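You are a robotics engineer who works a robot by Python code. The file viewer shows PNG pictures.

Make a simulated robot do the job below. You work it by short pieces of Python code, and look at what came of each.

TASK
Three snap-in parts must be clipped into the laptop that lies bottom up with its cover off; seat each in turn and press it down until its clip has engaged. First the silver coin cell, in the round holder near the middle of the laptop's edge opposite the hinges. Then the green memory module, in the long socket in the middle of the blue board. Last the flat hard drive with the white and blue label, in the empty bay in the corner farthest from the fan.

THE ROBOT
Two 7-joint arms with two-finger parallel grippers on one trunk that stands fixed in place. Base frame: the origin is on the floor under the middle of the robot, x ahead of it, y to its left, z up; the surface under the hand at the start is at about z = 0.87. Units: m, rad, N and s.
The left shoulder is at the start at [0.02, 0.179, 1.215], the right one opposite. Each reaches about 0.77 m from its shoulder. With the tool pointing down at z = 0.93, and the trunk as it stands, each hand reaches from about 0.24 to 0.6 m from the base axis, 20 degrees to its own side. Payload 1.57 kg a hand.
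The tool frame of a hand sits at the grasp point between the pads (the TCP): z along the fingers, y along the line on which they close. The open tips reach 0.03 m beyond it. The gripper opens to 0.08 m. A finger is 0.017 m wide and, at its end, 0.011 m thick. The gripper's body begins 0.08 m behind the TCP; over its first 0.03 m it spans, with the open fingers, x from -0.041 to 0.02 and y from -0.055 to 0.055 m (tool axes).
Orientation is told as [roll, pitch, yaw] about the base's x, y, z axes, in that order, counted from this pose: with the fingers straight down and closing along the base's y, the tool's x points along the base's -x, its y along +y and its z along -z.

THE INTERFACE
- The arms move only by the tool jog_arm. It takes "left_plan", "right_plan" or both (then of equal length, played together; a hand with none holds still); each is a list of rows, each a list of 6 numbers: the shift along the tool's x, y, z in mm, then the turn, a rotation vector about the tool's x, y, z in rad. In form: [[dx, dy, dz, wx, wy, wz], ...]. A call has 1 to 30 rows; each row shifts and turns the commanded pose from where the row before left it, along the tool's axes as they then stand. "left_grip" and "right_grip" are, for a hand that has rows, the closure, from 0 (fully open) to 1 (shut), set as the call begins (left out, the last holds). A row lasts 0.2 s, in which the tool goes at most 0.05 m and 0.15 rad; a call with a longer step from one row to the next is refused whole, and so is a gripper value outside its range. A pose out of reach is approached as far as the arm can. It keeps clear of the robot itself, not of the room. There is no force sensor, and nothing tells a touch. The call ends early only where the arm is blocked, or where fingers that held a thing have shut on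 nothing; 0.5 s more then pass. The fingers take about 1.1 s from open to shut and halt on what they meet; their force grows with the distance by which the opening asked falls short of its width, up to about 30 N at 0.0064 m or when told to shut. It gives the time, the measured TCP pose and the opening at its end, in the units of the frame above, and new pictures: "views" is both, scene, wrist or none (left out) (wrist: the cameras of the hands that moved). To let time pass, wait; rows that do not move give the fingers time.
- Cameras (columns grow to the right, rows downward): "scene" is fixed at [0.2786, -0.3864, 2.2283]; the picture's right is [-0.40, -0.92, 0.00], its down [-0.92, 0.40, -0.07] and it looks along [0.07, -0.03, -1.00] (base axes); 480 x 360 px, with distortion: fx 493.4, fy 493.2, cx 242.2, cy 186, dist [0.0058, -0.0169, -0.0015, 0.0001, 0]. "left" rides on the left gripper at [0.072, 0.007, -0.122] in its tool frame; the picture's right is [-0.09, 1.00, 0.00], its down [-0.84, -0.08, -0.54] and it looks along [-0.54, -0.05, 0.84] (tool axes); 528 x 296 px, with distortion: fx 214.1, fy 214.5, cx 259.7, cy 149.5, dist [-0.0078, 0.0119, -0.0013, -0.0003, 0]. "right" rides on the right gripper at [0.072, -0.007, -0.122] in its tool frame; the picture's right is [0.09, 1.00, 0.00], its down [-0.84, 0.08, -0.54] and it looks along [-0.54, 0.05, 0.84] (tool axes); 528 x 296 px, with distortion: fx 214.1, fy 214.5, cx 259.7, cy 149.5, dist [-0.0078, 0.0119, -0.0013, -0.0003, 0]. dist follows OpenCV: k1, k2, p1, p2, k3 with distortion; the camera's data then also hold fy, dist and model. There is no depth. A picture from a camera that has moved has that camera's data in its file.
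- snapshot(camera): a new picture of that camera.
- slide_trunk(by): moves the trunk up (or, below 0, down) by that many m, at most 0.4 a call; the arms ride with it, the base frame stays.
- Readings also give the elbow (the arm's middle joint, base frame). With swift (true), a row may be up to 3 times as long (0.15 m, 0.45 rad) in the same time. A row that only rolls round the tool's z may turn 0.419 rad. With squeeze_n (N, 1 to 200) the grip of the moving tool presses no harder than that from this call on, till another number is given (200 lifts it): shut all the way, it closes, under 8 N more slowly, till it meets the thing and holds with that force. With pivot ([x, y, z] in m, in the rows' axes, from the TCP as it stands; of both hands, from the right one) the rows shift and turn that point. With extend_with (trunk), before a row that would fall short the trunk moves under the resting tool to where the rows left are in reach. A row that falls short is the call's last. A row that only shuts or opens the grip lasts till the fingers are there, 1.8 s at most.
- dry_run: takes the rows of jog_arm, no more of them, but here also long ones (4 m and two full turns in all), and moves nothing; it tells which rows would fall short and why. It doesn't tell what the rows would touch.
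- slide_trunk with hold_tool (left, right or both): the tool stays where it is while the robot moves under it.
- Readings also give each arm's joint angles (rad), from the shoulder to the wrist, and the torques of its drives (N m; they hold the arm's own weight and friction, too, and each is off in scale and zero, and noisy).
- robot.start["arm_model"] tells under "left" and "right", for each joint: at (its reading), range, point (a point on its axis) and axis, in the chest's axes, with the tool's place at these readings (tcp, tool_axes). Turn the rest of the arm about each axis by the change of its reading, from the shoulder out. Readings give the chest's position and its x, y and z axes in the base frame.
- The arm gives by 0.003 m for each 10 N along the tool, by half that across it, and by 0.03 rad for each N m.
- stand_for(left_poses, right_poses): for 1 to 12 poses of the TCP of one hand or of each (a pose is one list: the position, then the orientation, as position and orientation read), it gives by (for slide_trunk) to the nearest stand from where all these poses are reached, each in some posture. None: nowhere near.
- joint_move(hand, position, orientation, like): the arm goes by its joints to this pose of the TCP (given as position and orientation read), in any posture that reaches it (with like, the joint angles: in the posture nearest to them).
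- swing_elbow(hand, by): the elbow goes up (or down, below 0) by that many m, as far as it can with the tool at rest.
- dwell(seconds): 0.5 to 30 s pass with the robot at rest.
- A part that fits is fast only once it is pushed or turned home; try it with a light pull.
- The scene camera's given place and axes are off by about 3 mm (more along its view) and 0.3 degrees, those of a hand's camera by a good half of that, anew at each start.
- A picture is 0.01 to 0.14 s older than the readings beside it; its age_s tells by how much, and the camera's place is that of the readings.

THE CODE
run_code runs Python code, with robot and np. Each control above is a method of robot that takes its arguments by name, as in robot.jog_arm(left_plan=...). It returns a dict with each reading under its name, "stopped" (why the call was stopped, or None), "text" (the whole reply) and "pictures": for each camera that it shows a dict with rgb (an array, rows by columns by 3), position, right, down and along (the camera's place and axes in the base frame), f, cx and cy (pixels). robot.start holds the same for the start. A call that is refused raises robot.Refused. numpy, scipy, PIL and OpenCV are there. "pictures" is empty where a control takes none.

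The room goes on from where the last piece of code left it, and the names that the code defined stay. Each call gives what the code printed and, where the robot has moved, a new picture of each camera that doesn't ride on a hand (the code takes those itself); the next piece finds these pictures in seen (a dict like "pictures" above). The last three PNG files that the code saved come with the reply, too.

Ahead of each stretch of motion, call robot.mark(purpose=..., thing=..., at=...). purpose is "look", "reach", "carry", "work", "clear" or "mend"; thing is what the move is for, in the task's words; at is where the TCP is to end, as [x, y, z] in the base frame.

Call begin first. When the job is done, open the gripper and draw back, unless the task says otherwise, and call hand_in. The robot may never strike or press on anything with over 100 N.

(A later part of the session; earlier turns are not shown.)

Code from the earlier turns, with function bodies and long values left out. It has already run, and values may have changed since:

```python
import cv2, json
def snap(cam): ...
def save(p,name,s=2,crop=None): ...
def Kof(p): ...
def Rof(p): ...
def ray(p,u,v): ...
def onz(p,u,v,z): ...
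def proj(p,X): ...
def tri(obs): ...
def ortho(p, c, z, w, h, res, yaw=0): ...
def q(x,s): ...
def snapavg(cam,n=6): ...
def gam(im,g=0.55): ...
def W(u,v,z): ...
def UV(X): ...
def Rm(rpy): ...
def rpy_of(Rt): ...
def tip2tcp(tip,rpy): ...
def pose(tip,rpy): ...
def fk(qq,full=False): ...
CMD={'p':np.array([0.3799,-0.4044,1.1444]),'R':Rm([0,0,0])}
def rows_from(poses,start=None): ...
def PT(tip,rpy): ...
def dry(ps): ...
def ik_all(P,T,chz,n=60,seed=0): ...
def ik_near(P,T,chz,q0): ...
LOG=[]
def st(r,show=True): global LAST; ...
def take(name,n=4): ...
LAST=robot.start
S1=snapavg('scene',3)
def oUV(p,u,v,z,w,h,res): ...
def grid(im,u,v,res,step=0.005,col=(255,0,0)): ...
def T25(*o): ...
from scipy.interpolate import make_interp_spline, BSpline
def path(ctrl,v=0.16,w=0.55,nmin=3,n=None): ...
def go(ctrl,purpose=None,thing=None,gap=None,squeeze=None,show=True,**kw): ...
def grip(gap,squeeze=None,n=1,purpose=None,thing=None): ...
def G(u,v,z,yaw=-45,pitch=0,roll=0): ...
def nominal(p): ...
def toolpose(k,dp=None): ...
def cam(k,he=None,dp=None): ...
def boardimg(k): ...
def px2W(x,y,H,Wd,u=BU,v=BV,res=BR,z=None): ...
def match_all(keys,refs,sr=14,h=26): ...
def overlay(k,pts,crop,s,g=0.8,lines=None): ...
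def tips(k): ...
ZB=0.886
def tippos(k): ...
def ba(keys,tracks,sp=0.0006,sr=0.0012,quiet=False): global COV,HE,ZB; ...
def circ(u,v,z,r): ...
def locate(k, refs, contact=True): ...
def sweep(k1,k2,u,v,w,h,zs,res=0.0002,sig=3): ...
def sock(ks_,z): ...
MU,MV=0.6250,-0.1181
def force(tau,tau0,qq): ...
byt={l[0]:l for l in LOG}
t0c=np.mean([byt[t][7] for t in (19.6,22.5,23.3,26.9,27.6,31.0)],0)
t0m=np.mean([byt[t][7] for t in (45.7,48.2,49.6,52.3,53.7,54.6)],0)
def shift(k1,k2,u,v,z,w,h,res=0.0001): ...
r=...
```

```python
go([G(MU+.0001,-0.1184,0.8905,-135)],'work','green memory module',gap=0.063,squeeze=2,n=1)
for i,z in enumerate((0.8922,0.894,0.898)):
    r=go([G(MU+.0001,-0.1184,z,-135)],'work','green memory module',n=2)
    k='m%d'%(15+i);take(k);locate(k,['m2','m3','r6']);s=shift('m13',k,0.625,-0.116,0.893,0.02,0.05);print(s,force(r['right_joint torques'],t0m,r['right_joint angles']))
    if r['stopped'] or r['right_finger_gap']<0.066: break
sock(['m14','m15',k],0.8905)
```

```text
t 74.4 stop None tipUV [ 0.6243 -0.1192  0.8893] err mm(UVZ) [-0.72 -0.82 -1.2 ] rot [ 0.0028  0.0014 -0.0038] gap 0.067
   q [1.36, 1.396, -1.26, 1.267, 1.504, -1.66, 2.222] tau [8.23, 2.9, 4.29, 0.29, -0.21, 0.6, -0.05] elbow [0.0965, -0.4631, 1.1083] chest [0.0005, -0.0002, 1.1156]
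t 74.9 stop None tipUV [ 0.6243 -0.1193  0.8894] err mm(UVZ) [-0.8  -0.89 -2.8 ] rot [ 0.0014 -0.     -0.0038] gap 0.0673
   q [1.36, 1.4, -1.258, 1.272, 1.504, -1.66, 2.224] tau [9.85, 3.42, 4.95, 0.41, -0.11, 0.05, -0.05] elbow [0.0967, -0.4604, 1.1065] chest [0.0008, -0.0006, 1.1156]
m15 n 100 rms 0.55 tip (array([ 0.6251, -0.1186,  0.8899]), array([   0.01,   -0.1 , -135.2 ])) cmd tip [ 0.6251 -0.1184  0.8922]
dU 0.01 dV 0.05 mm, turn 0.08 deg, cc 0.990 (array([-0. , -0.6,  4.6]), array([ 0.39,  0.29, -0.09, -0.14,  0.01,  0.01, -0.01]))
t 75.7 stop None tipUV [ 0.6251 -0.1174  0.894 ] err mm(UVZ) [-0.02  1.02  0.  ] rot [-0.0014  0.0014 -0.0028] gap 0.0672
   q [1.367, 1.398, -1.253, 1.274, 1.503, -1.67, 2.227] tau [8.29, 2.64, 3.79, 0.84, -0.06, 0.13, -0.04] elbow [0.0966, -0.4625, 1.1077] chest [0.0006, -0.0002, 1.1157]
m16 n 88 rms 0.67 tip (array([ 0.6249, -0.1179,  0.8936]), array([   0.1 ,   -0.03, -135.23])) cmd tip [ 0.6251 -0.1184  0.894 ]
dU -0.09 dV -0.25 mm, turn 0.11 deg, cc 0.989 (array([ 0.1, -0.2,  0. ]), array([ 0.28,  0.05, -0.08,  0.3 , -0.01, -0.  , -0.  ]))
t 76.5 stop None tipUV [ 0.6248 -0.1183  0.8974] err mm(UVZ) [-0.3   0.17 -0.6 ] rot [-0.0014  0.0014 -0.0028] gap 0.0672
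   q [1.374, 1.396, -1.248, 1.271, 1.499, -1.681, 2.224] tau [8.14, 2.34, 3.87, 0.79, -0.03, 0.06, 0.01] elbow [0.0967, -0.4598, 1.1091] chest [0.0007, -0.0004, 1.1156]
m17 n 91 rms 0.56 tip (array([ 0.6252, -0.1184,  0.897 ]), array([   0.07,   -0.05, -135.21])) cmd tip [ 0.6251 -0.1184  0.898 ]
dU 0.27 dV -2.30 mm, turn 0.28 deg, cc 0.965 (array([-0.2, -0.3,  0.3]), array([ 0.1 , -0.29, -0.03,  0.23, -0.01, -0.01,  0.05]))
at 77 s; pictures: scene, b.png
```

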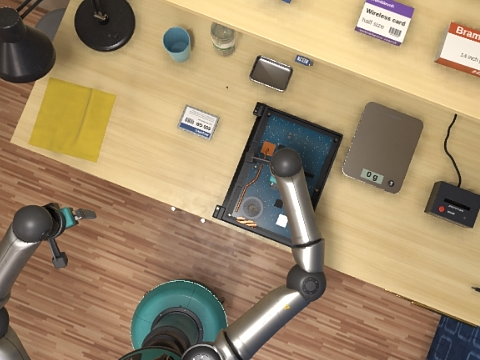

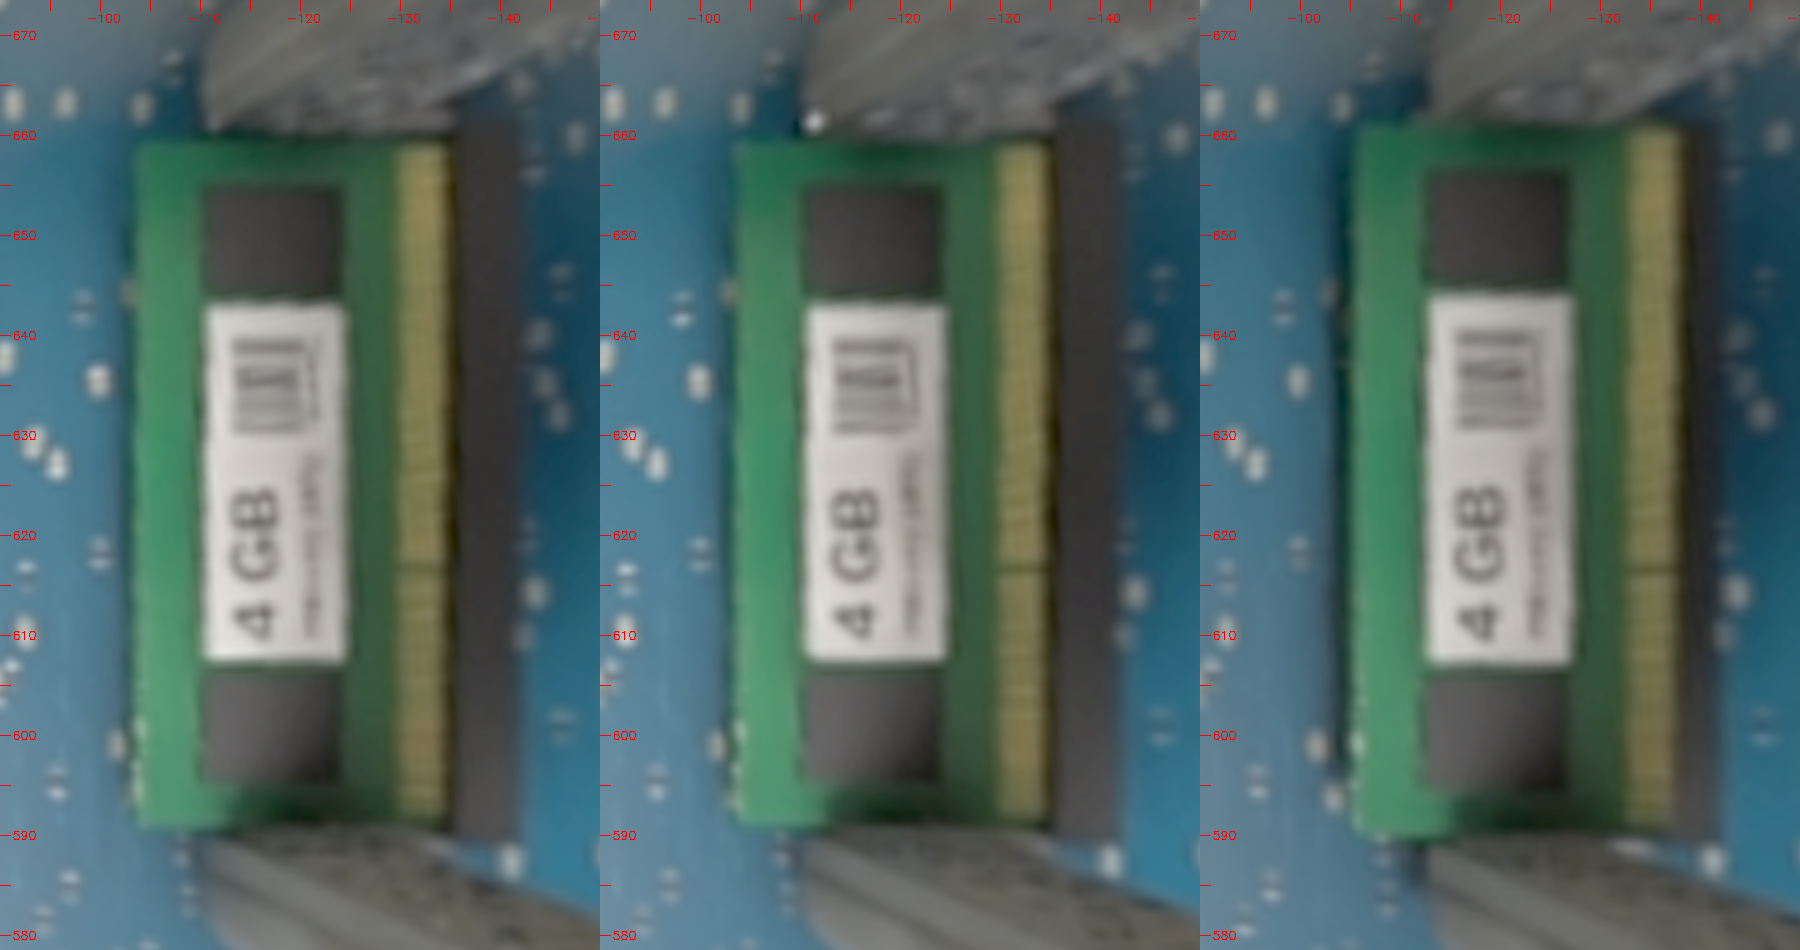

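```python
MU,MV=0.6251,-0.1184
go([G(MU,MV,0.912,-135)],'mend','green memory module',v=0.04,n=4)
take('m18');locate('m18',['m2','m3','r6'],False)
if LAST['right_finger_gap']>0.066:
    go([G(MU,MV,0.8905,-135)],'mend','green memory module',v=0.04,n=5)
    grip(0.073,squeeze=200,purpose='work',thing='green memory module')
    go([G(MU,MV,0.899,-135)],'work','green memory module',v=0.03,n=3)
    take('m19');locate('m19',['m2','m3','r6']);print(shift('m13','m19',0.625,-0.116,0.893,0.02,0.05))
    sock(['m13','m18','m19'],0.8905)
```

```text
t 77.6 stop None tipUV [ 0.6249 -0.1194  0.9116] err mm(UVZ) [-0.16 -0.96 -0.4 ] rot [-0.0014  0.0014 -0.0028] gap 0.0672
   q [1.4, 1.391, -1.229, 1.265, 1.489, -1.726, 2.222] tau [8.27, 2.02, 3.86, 0.33, -0.06, 0.08, -0.1] elbow [0.0998, -0.4627, 1.1113] chest [0.0007, -0.0004, 1.1156]
m18 n 92 rms 0.61 tip (array([ 0.6251, -0.118 ,  0.9108]), array([   0.07,   -0.08, -135.21])) cmd tip [ 0.6251 -0.1184  0.912 ]
t 78.9 stop None tipUV [ 0.6263 -0.1179  0.891 ] err mm(UVZ) [1.18 0.53 0.5 ] rot [ 0.      0.     -0.0028] gap 0.0672
   q [1.351, 1.396, -1.244, 1.269, 1.503, -1.662, 2.222] tau [6.59, 3.78, 3.16, 0.24, -0.07, 0.26, -0.11] elbow [0.0994, -0.4617, 1.1092] chest [0.0005, -0.0, 1.1157]
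t 79.5 stop None tipUV [ 0.6248 -0.1179  0.8903] err mm(UVZ) [-0.23  0.53 -0.2 ] rot [-0.0007  0.0021 -0.0028] gap 0.0734
   q [1.347, 1.398, -1.246, 1.271, 1.503, -1.66, 2.222] tau [7.26, 3.35, 3.87, 0.37, -0.02, 0.22, -0.06] elbow [0.0994, -0.4617, 1.1092] chest [0.0006, -0.0003, 1.1156]
t 80.4 stop None tipUV [ 0.6249 -0.1185  0.8975] err mm(UVZ) [-0.16 -0.11 -1.5 ] rot [ 0.0007  0.0007 -0.0028] gap 0.0734
   q [1.363, 1.395, -1.234, 1.267, 1.497, -1.686, 2.222] tau [8.18, 2.7, 4.11, 0.52, -0.01, 0.08, -0.09] elbow [0.0982, -0.4599, 1.1096] chest [0.0007, -0.0004, 1.1156]
m19 n 92 rms 0.58 tip (array([ 0.6255, -0.1179,  0.8976]), array([   0.07,    0.02, -135.22])) cmd tip [ 0.6251 -0.1184  0.899 ]
dU 0.06 dV 0.01 mm, turn -0.10 deg, cc 0.995
at 80 s; pictures: scene, b.png
```

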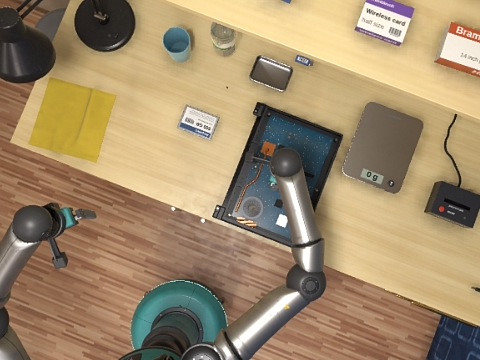

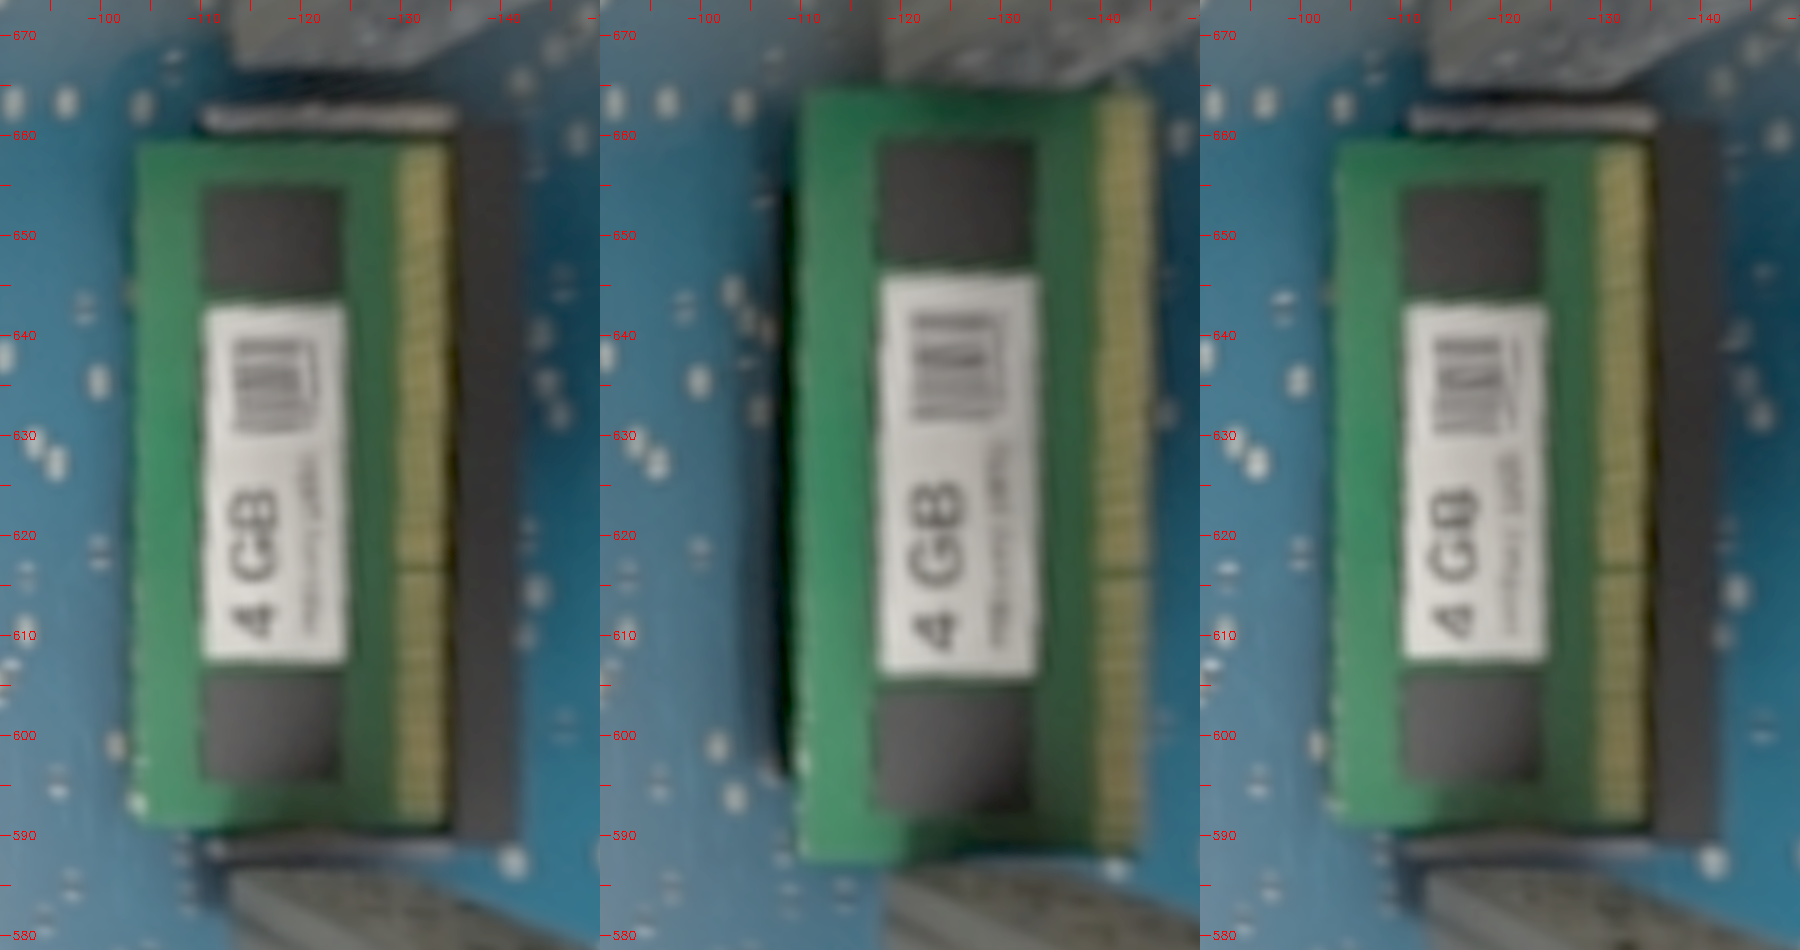

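```python
grip(0.0,purpose='work',thing='green memory module')
r=go([G(MU,MV,0.876,-135)],'work','green memory module',v=0.02,n=7)
print(force(r['right_joint torques'],t0m,r['right_joint angles']))
assert not r['stopped']
robot.dwell(seconds=0.5)
go([G(MU,MV,0.899,-135)],'work','green memory module',v=0.04,n=4)
grip(0.073)
go([G(MU,MV,0.8902,-135)],'work','green memory module',v=0.03,n=3)
grip(0.063,squeeze=3)
take('m20');locate('m20',['m2','m3','r6']);print(shift('m13','m20',0.625,-0.116,0.893,0.02,0.05))
r=go([G(MU,MV,0.8917,-135)],'work','green memory module',n=2)
take('m21');locate('m21',['m2','m3','r6']);print(shift('m13','m21',0.625,-0.116,0.893,0.02,0.05),force(r['right_joint torques'],t0m,r['right_joint angles']))
sock(['m19','m20','m21'],0.8905)
```

```text
t 81.5 stop None tipUV [ 0.6251 -0.1184  0.8976] err mm(UVZ) [-0.02  0.03 -1.4 ] rot [ 0.      0.     -0.0028] gap 0.0
   q [1.365, 1.395, -1.234, 1.265, 1.497, -1.686, 2.22] tau [7.9, 3.25, 3.76, 0.44, 0.03, 0.12, -0.06] elbow [0.0982, -0.4599, 1.1096] chest [0.0007, -0.0004, 1.1156]
t 83.1 stop None tipUV [ 0.6251 -0.1187  0.8936] err mm(UVZ) [-0.58 -0.54 17.6 ] rot [-0.0085 -0.0184 -0.0059] gap 0.0
   q [1.339, 1.403, -1.23, 1.276, 1.501, -1.648, 2.224] tau [-5.37, -0.86, -3.41, 0.87, 0.59, 0.37, 0.03] elbow [0.0974, -0.4596, 1.1111] chest [-0.0014, 0.0024, 1.115]
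(array([ -0.3,   2.9, -30.2]), array([-3.52,  0.55,  0.7 ,  0.25, -0.  ,  0.  ,  0.07]))
t 84.8 stop None tipUV [ 0.6234 -0.1186  0.8988] err mm(UVZ) [-1.71 -0.25 -0.2 ] rot [-0.     -0.0028 -0.0028] gap 0.0
   q [1.353, 1.398, -1.218, 1.272, 1.496, -1.689, 2.224] tau [8.43, 3.81, 3.92, 0.59, 0.02, 0.09, -0.06] elbow [0.097, -0.4608, 1.1097] chest [0.0003, 0.0005, 1.1159]
t 86.2 stop None tipUV [ 0.6235 -0.1185  0.8985] err mm(UVZ) [-1.64 -0.18 -0.5 ] rot [-0.     -0.0028 -0.0028] gap 0.0728
   q [1.351, 1.398, -1.218, 1.274, 1.496, -1.688, 2.224] tau [7.47, 3.42, 4.13, 0.6, 0.0, 0.14, -0.1] elbow [0.097, -0.4608, 1.1097] chest [0.0003, 0.0005, 1.116]
t 87.2 stop None tipUV [ 0.6236 -0.1177  0.8893] err mm(UVZ) [-1.57  0.6  -0.9 ] rot [-0.     -0.0028 -0.0028] gap 0.0728
   q [1.33, 1.4, -1.225, 1.276, 1.501, -1.662, 2.225] tau [7.57, 4.2, 3.82, 0.31, 0.05, 0.18, -0.05] elbow [0.0975, -0.4609, 1.1062] chest [0.0003, 0.0005, 1.116]
t 87.9 stop None tipUV [ 0.6241 -0.1178  0.8892] err mm(UVZ) [-1.08  0.53 -1.  ] rot [-0.     -0.0028 -0.0028] gap 0.0674
   q [1.33, 1.398, -1.225, 1.274, 1.501, -1.662, 2.224] tau [8.22, 3.29, 3.63, 0.52, -0.03, 0.05, -0.07] elbow [0.0975, -0.4609, 1.1062] chest [0.0003, 0.0005, 1.116]
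m20 n 98 rms 0.54 tip (array([ 0.6251, -0.1181,  0.8898]), array([   0.09,    0.06, -135.19])) cmd tip [ 0.6251 -0.1184  0.8902]
dU 0.01 dV 0.04 mm, turn -0.15 deg, cc 0.989
t 88.4 stop None tipUV [ 0.624  -0.1178  0.8892] err mm(UVZ) [-1.08  0.53 -2.5 ] rot [ 0.0014 -0.0014 -0.0028] gap 0.0674
   q [1.332, 1.398, -1.223, 1.272, 1.499, -1.663, 2.224] tau [8.79, 3.66, 4.17, 0.13, -0.04, -0.08, -0.08] elbow [0.0975, -0.4609, 1.1062] chest [0.0004, 0.0004, 1.116]
m21 n 98 rms 0.54 tip (array([ 0.6251, -0.1181,  0.8898]), array([   0.06,    0.06, -135.18])) cmd tip [ 0.6251 -0.1184  0.8917]
dU 0.02 dV 0.04 mm, turn -0.12 deg, cc 0.989 (array([-0.6, -0.8,  2. ]), array([ 0.31,  0.64, -0.07, -0.41,  0.02,  0.01, -0.04]))
at 88 s; pictures: scene, b.png
```

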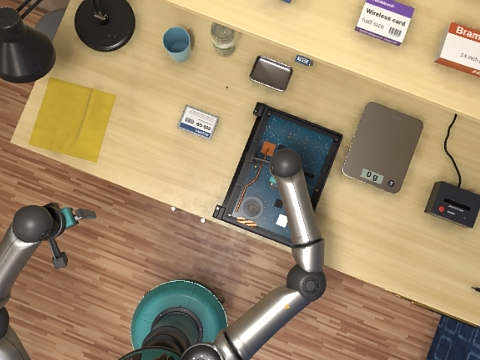

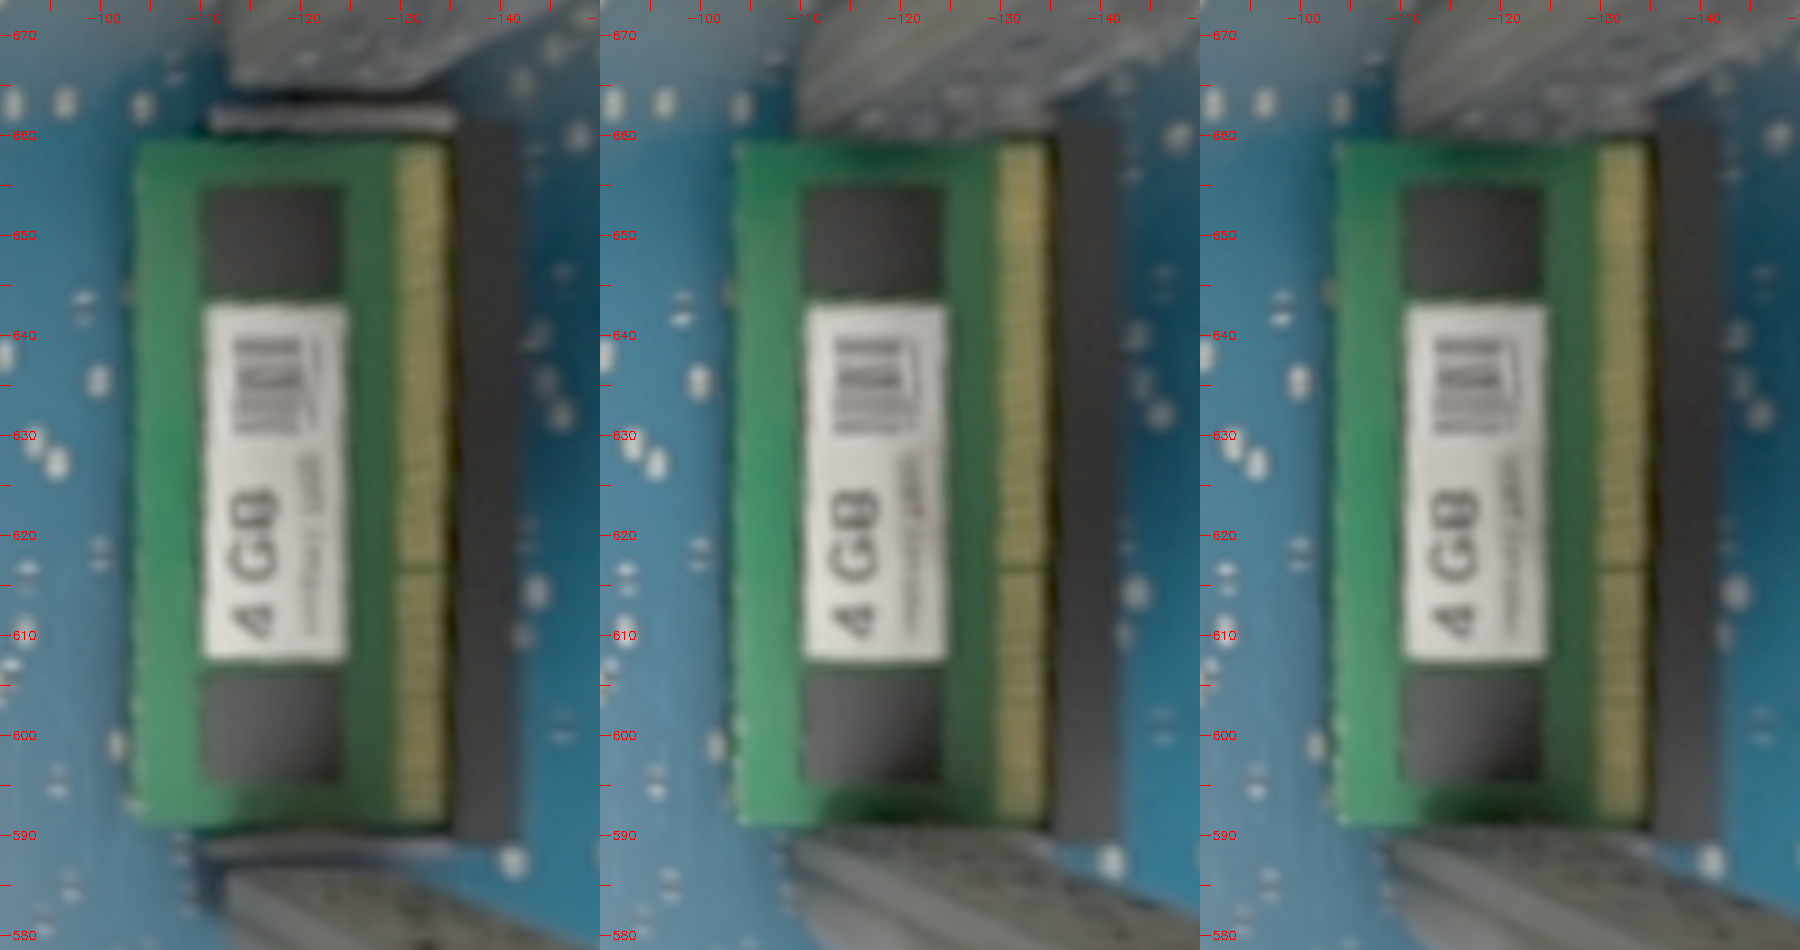

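```python
print('coin r14-r15',shift('r14','r15',0.5665,-0.196,0.8912,0.009,0.008), shift('r14','r15',0.5852,-0.196,0.8912,0.009,0.008))
z=ZB+0.005
save(np.vstack([np.hstack([grid(gam(oUV(cam(k),0.655,-0.19,z,0.08,0.03,0.0001),0.55),0.655,-0.19,0.0001) for k in kk]) for kk in (('r0','r1'),('r2','r6'),('m2','m7'),('m0','r11'))]),'a.png',1)
save(np.hstack([grid(gam(oUV(cam(k),0.715,-0.185,ZB,0.15,0.19,0.00022),0.55),0.715,-0.185,0.00022) for k in ('r2','m7')]+[grid(gam(oUV(S1,0.715,-0.185,ZB,0.15,0.19,0.00022),0.55),0.715,-0.185,0.00022)]),'b.png',1)
save(np.vstack([np.hstack([grid(gam(oUV(cam(k),0.681,0.14,z,0.12,0.09,0.00014),0.8),0.681,0.14,0.00014) for k,z in kk]) for kk in ((('r1',0.8767),('r3',0.8767)),(('r6',0.872),('r8',0.872)))]),'c.png',1)
```

```text
coin r14-r15 dU -0.16 dV -0.35 mm, turn 2.59 deg, cc 0.994 dU -0.07 dV -1.37 mm, turn -5.17 deg, cc 0.992
at 88 s; pictures: a.png, c.png
```

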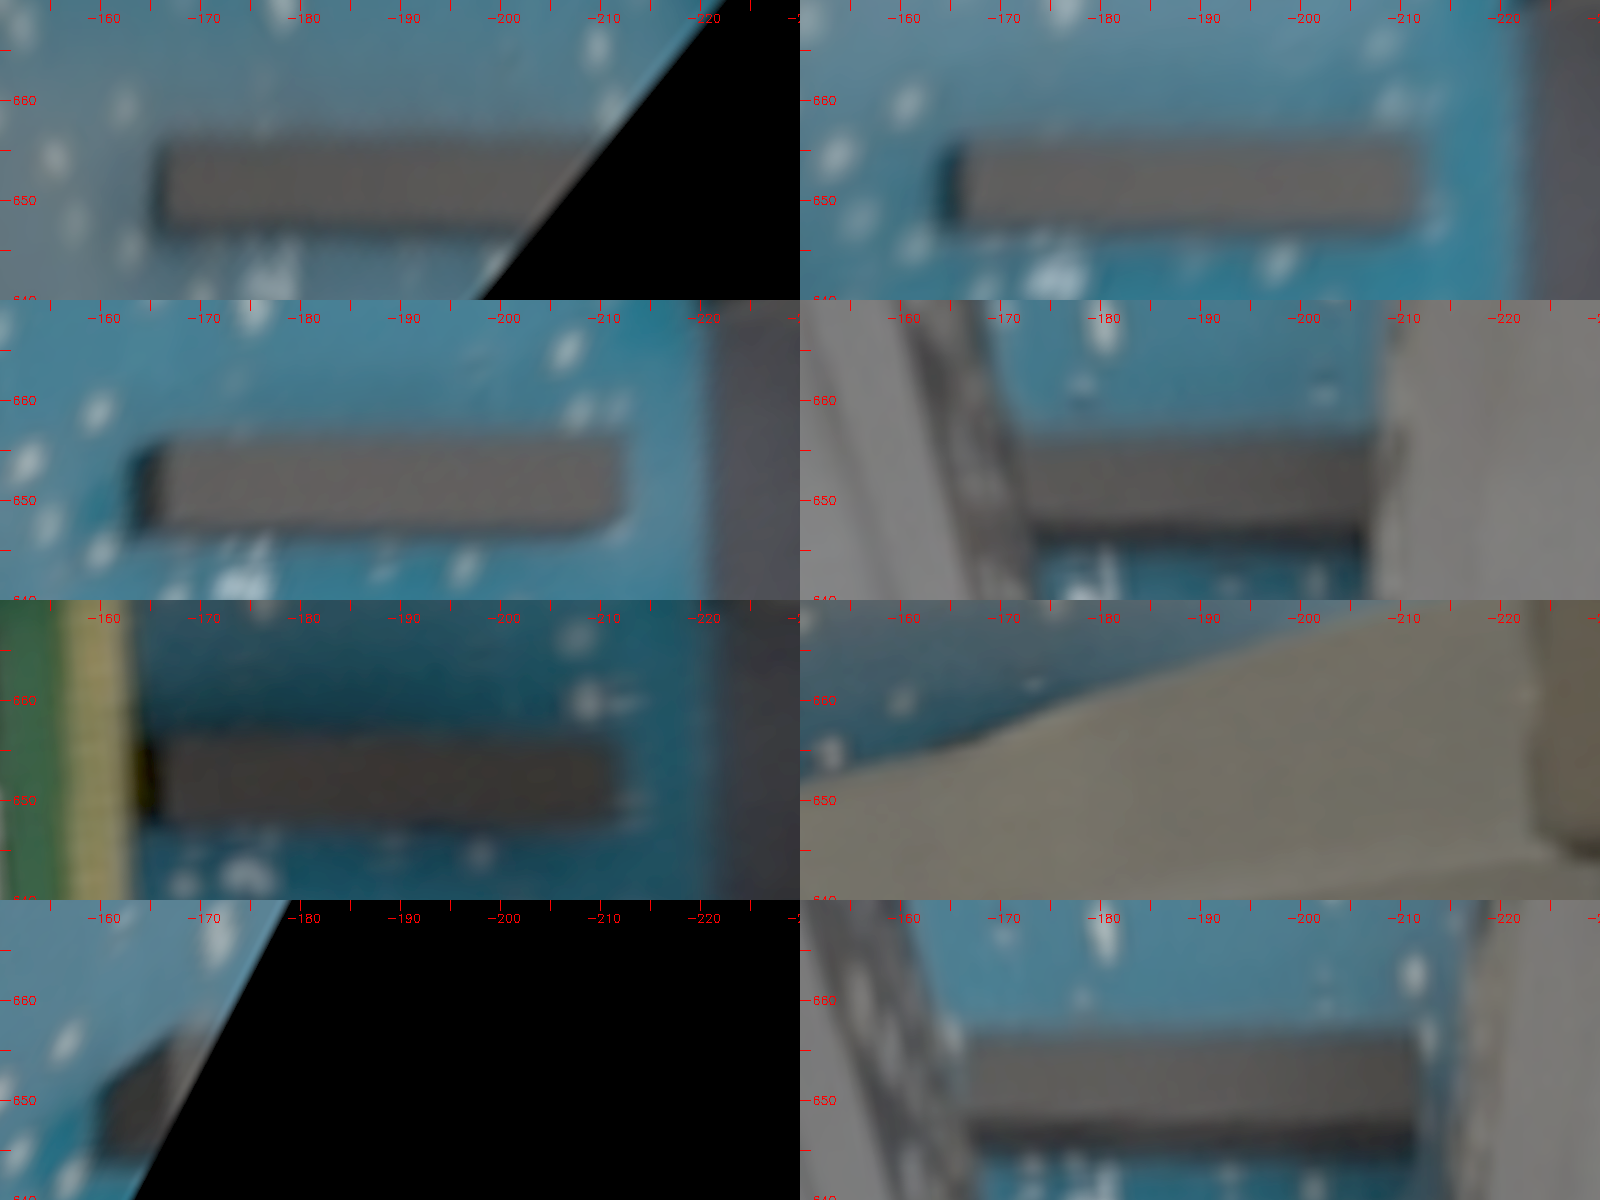

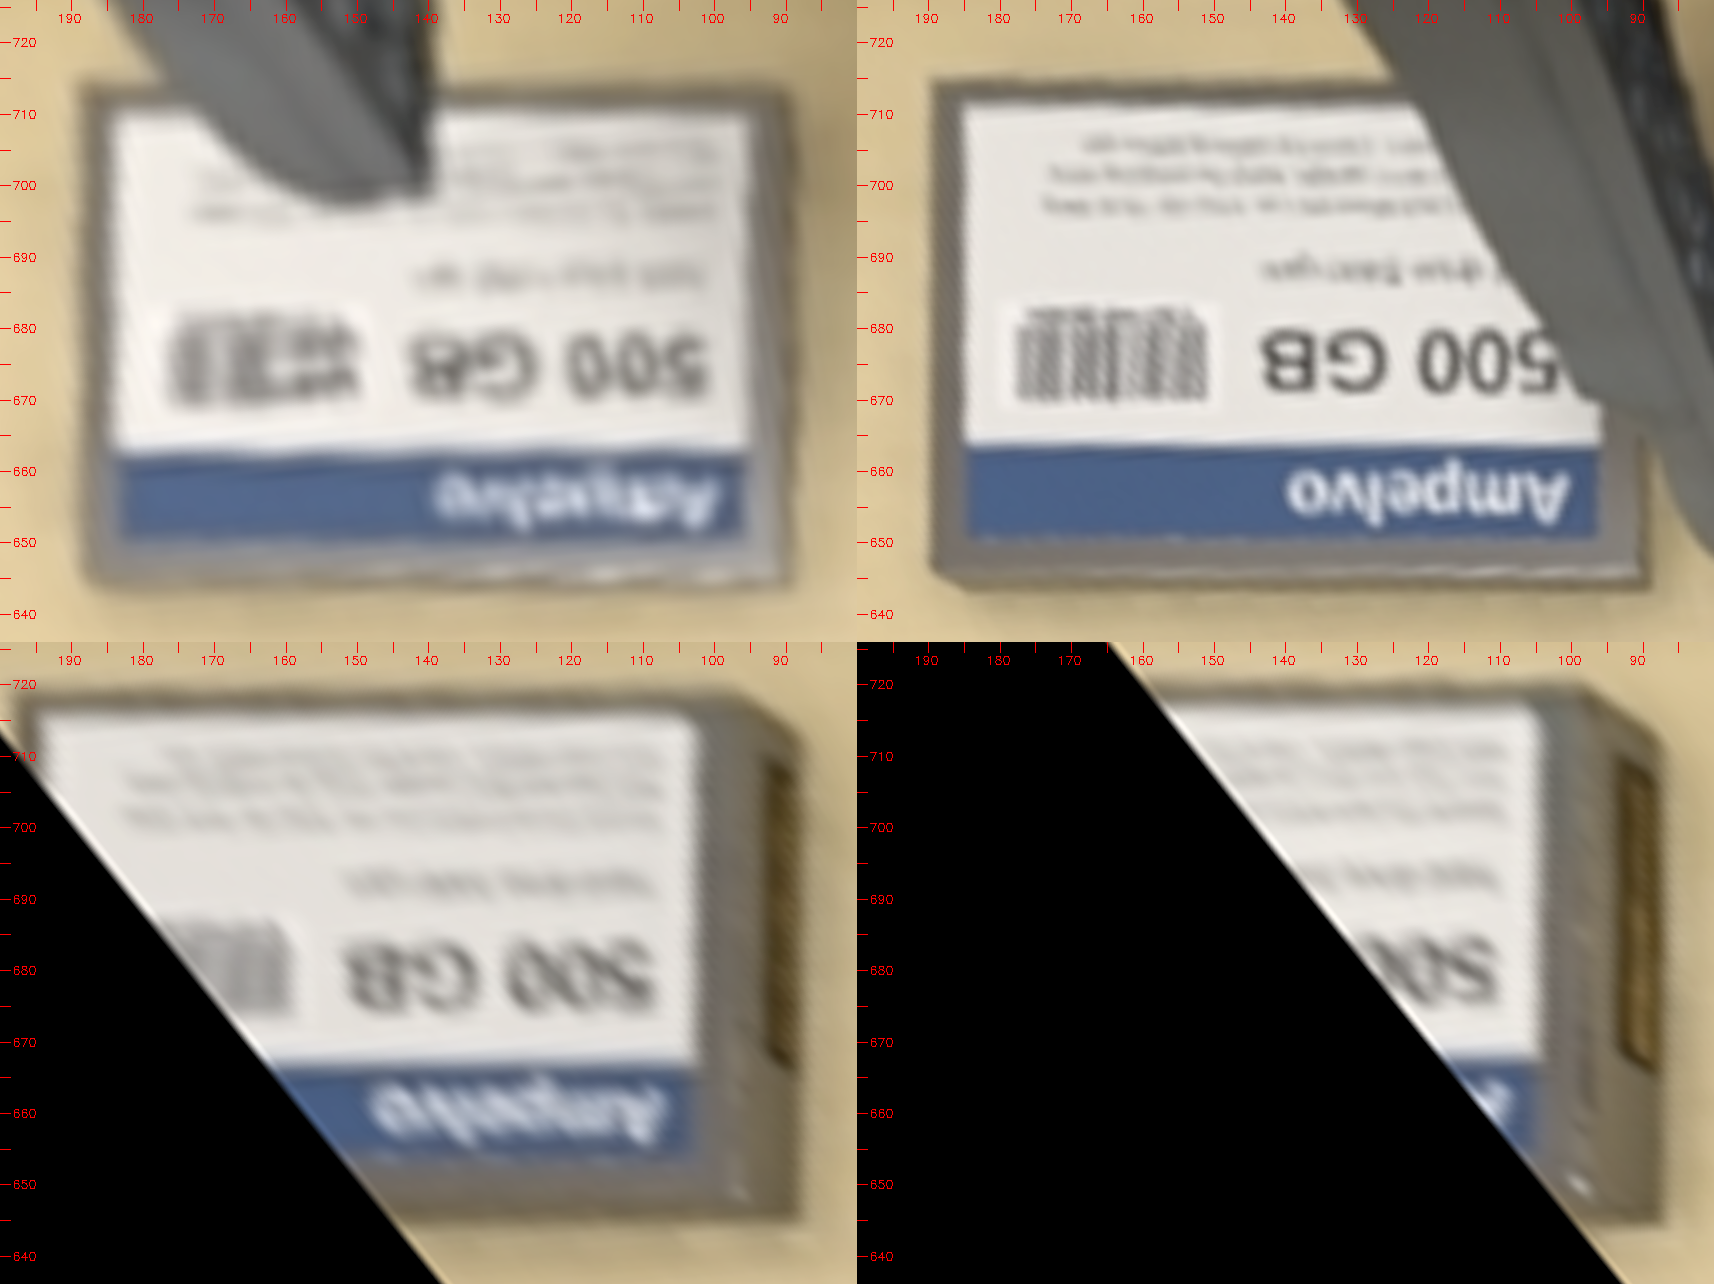

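View /workdir/runs/start0/b.png

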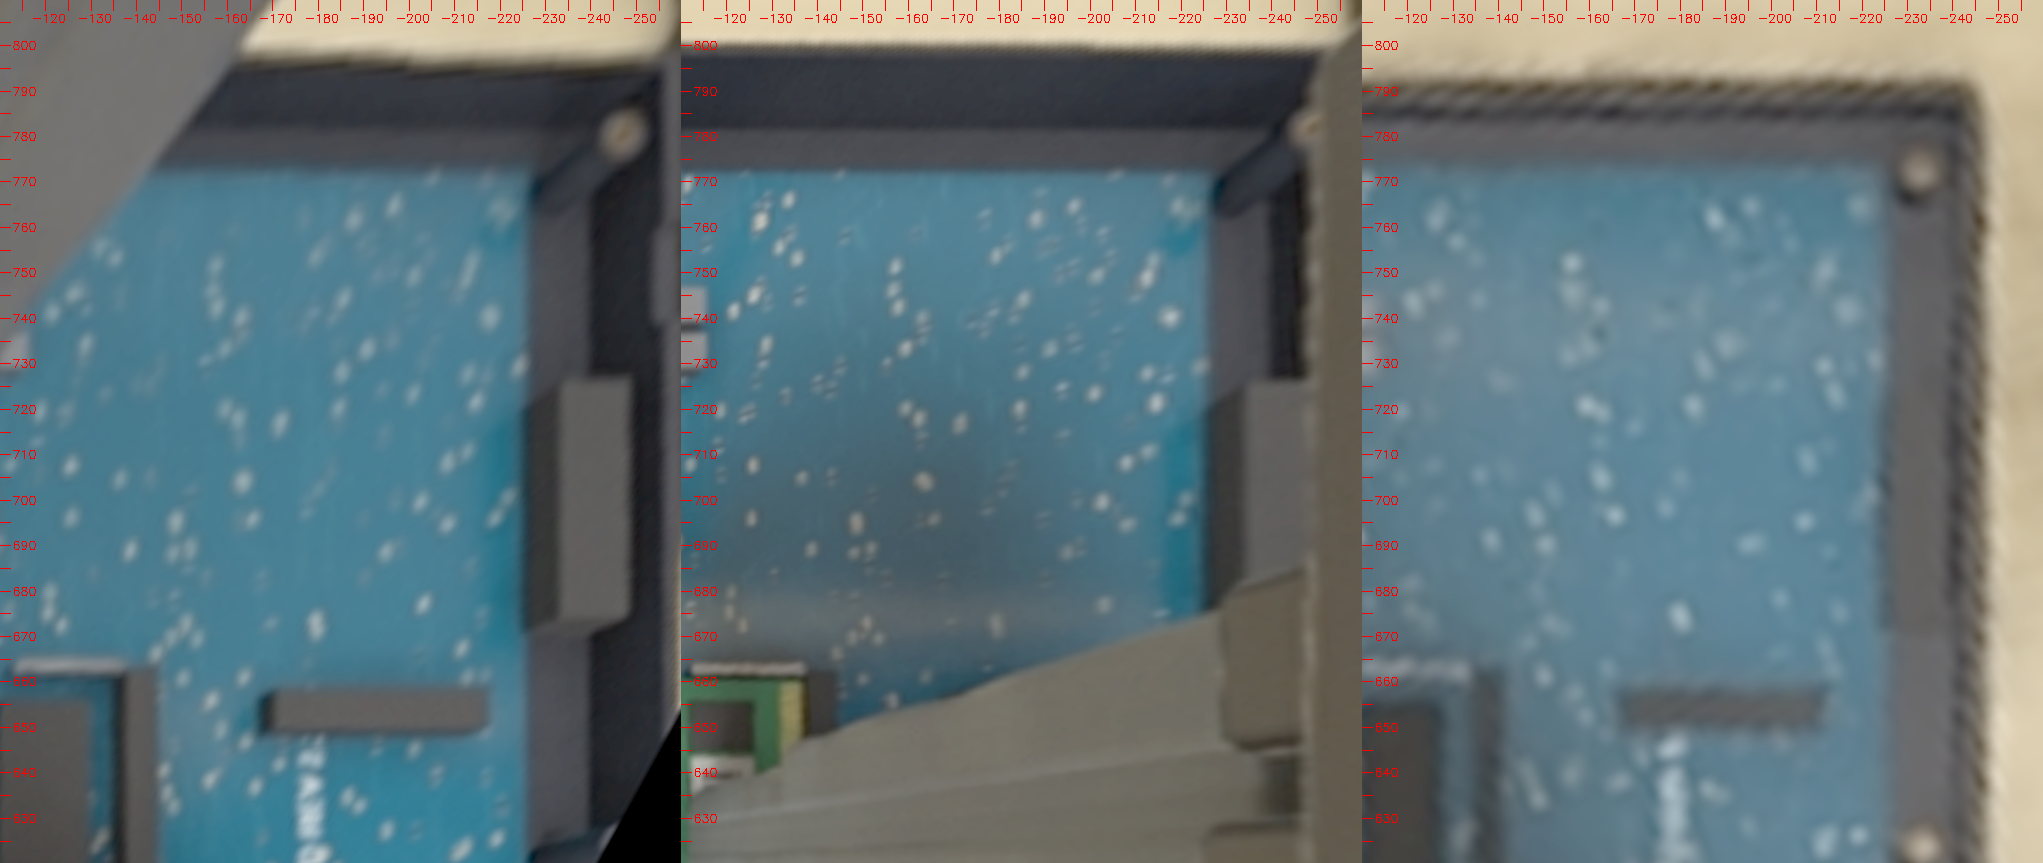

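```python
def path(ctrl,v=0.16,w=0.55,nmin=3,n=None):
    C=[(CMD['p'],CMD['R'])]+list(ctrl)
    X=np.array([np.r_[P+0.03*T[:,2],rpy_of(T)] for P,T in C]);X[:,5]=np.unwrap(X[:,5])
    m=len(C);k=min(2,m-1)
    kn=np.r_[np.zeros(k),np.linspace(0,1,m-k+1),np.ones(k)]
    sp=BSpline(kn,X,k);tt=np.linspace(0,1,600);Y=sp(tt)
    ds=np.maximum(np.linalg.norm(np.diff(Y[:,:3],axis=0),axis=1)/v,np.linalg.norm(np.diff(Y[:,3:],axis=0),axis=1)/w)+1e-9
    s=np.r_[0,np.cumsum(ds)]
    if n is None: n=min(30,max(nmin,int(np.ceil(s[-1]/0.2+2))))
    wts=np.minimum(1,np.minimum(np.arange(n)+1,n-np.arange(n))/3.);fr=np.cumsum(wts)/wts.sum()
    return [PT(y[:3],y[3:]) for y in (sp(np.interp(f*s[-1],s,tt)) for f in fr)]
def toHDD(du=0,t=30,z=0.90): return [G(MU,MV,0.93,-135),G(0.63,-0.09,0.97,-110),G(0.645,0.03,0.97,-30,-12),G(0.6805+du,0.138,0.95,45,-t),G(0.6805+du,0.138,z,45,-t)]
for du in (0,0.004,0.008,0.012,0.02):
    ps=path(toHDD(du,30,0.8748),w=0.72);rw=np.array(rows_from(ps))
    print(du,len(ps),np.linalg.norm(rw[:,:3],axis=1).max().round(1),np.linalg.norm(rw[:,3:],axis=1).max().round(3),dry(ps))
print(dry(toHDD(0,30,0.8748)+[G(0.6805,0.138,0.95,45,-30),G(0.68,-0.03,0.96,0,-30),G(0.705,-0.182,0.95,-45,-30),G(0.705,-0.182,0.875,-45,-30)]))
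```

```text
0 26 29.1 0.142 every row is in reach
0.004 26 29.1 0.142 every row is in reach
0.008 26 29.2 0.142 every row is in reach
0.012 26 29.3 0.142 right hand would fall short: row 25 (row 25: the arm is stretched; short by 0.009 m and 0.017 rad; no clear posture reaches the last pose from here; it does with the tool turned by [-0.157, -0.157, -0.14] rad about the base axes; with extend_with the robot looks for a place from which the rows are in reach)
0.02 26 29.4 0.142 right hand would fall short: row 24, 25 (row 24: the arm is stretched; short by 0.009 m and 0.035 rad; no clear posture reaches the last pose from here; it does with the tool turned by [-0.314, -0.314, -0.262] rad about the base axes; with extend_with the robot looks for a place from which the rows are in reach)
every row is in reach
at 88 s; pictures: scene
```

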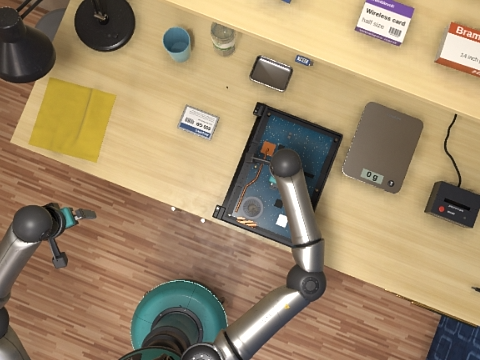

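```python
grip(0.08,squeeze=200,purpose='clear',thing='green memory module')
TL=33
go(toHDD(0,TL,0.90),'reach','hard drive',w=0.72)
p=take('h0');save(p,'r.png',2.5);print(tippos('h0'))
save(np.hstack([grid(gam(oUV(cam(k),0.681,0.14,0.8767,0.13,0.11,0.00014),0.8),0.681,0.14,0.00014) for k in ('r3','h0')]),'c.png',1)
```

```text
t 89.0 stop None tipUV [ 0.6256 -0.118   0.8911] err mm(UVZ) [ 0.55  0.31 -0.6 ] rot [ 0.0014 -0.0014 -0.0028] gap 0.0799
   q [1.333, 1.398, -1.223, 1.271, 1.499, -1.667, 2.224] tau [8.04, 2.88, 3.84, 0.37, -0.01, 0.14, -0.06] elbow [0.0959, -0.4584, 1.1069] chest [0.0003, 0.0005, 1.116]
t 94.7 stop None tipUV [0.6793 0.1396 0.8993] err mm(UVZ) [-1.18  1.73 -0.66] rot [-0.0017  0.0053 -0.0008] gap 0.0799
   q [1.398, 0.817, -1.124, 0.569, 1.745, -1.37, -1.103] tau [13.42, 3.02, 2.42, 1.86, 0.23, 0.42, -0.01] elbow [0.2384, -0.3762, 1.0898] chest [-0.0, -0.0003, 1.117]
(array([0.6798, 0.1385, 0.8993]), array([  0.12, -32.82,  44.93]))
at 95 s; pictures: scene, r.png, c.png
```

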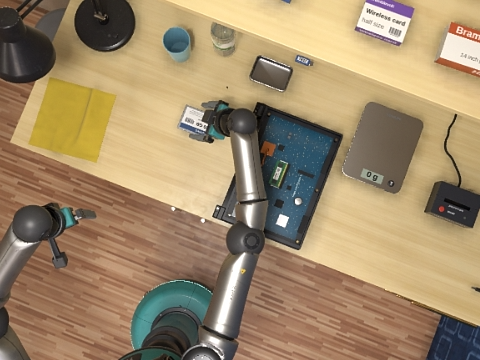

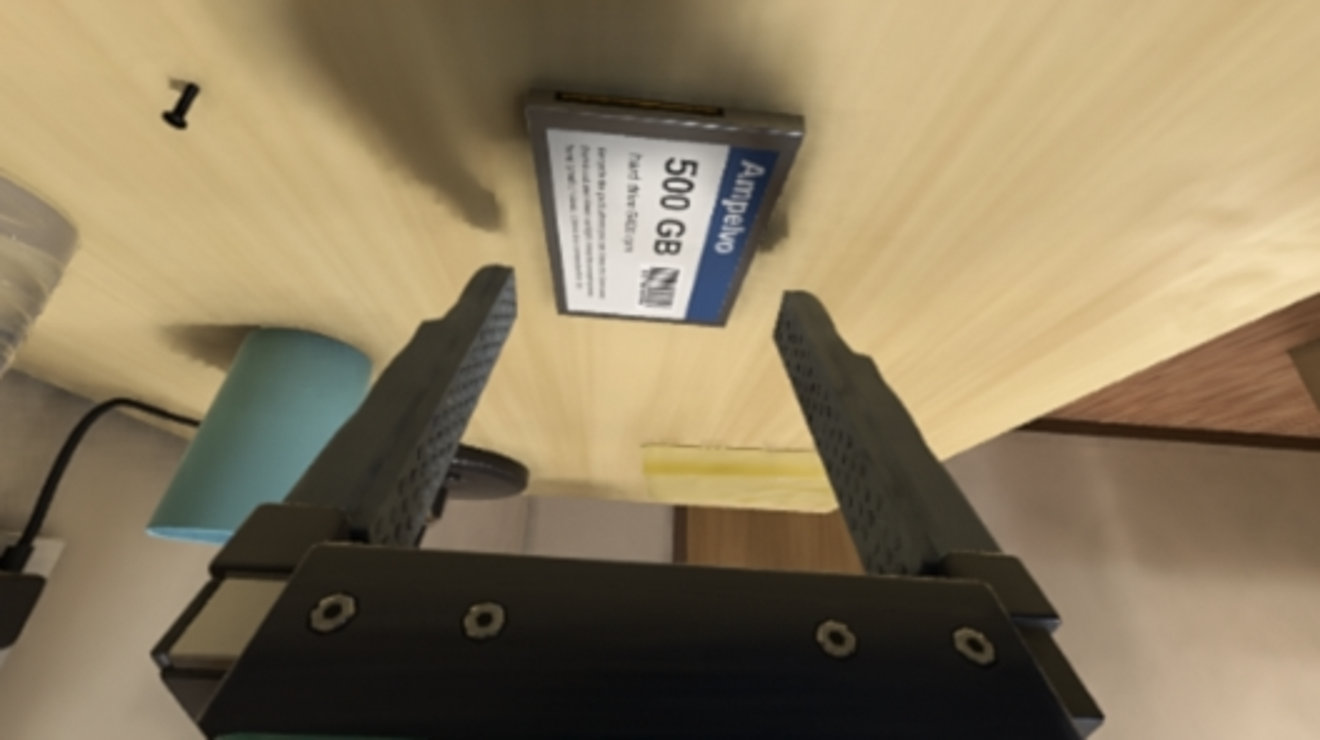

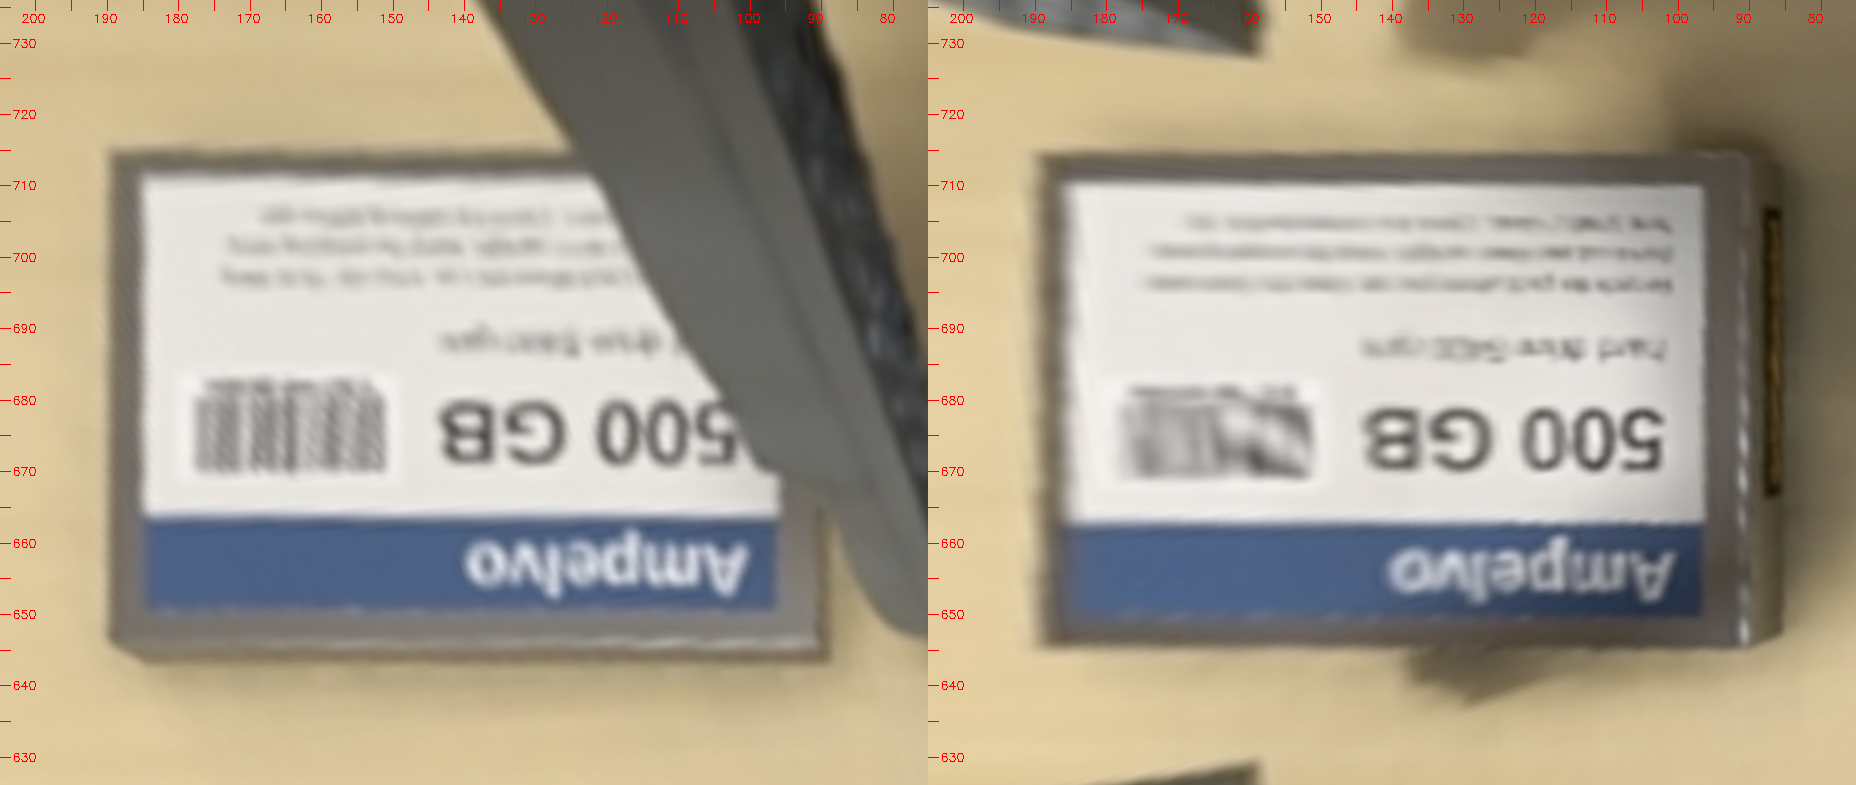

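```python
go([G(0.6807,0.139,0.8752,45,-TL)],'reach','hard drive',v=0.05)
take('h1')
grip(0.0,squeeze=200)
p=take('h2');save(p,'r.png',2.5);print(tippos('h2'),shift('h1','h2',0.68,0.125,0.8767,0.06,0.05))
```

```text
t 95.9 stop None tipUV [0.6805 0.139  0.874 ] err mm(UVZ) [-0.11  0.16 -1.16] rot [-0.0017  0.0053 -0.0008] gap 0.0799
   q [1.353, 0.796, -1.11, 0.536, 1.749, -1.333, -1.14] tau [13.35, 2.22, 2.26, 1.5, 0.25, 0.38, -0.01] elbow [0.2394, -0.371, 1.0807] chest [0.0001, -0.0003, 1.117]
t 97.0 stop None tipUV [0.6804 0.1393 0.8739] err mm(UVZ) [-0.25  0.45 -1.26] rot [-0.0017  0.0053 -0.0008] gap 0.0693
   q [1.353, 0.796, -1.11, 0.534, 1.749, -1.333, -1.14] tau [14.09, 2.68, 2.46, 1.8, 0.3, 0.29, -0.08] elbow [0.2394, -0.371, 1.0807] chest [0.0001, -0.0003, 1.117]
(array([0.6806, 0.1391, 0.8746]), array([  0.1 , -32.82,  44.92])) dU 0.36 dV 1.02 mm, turn 0.06 deg, cc 0.981
at 97 s; pictures: scene, r.png
```

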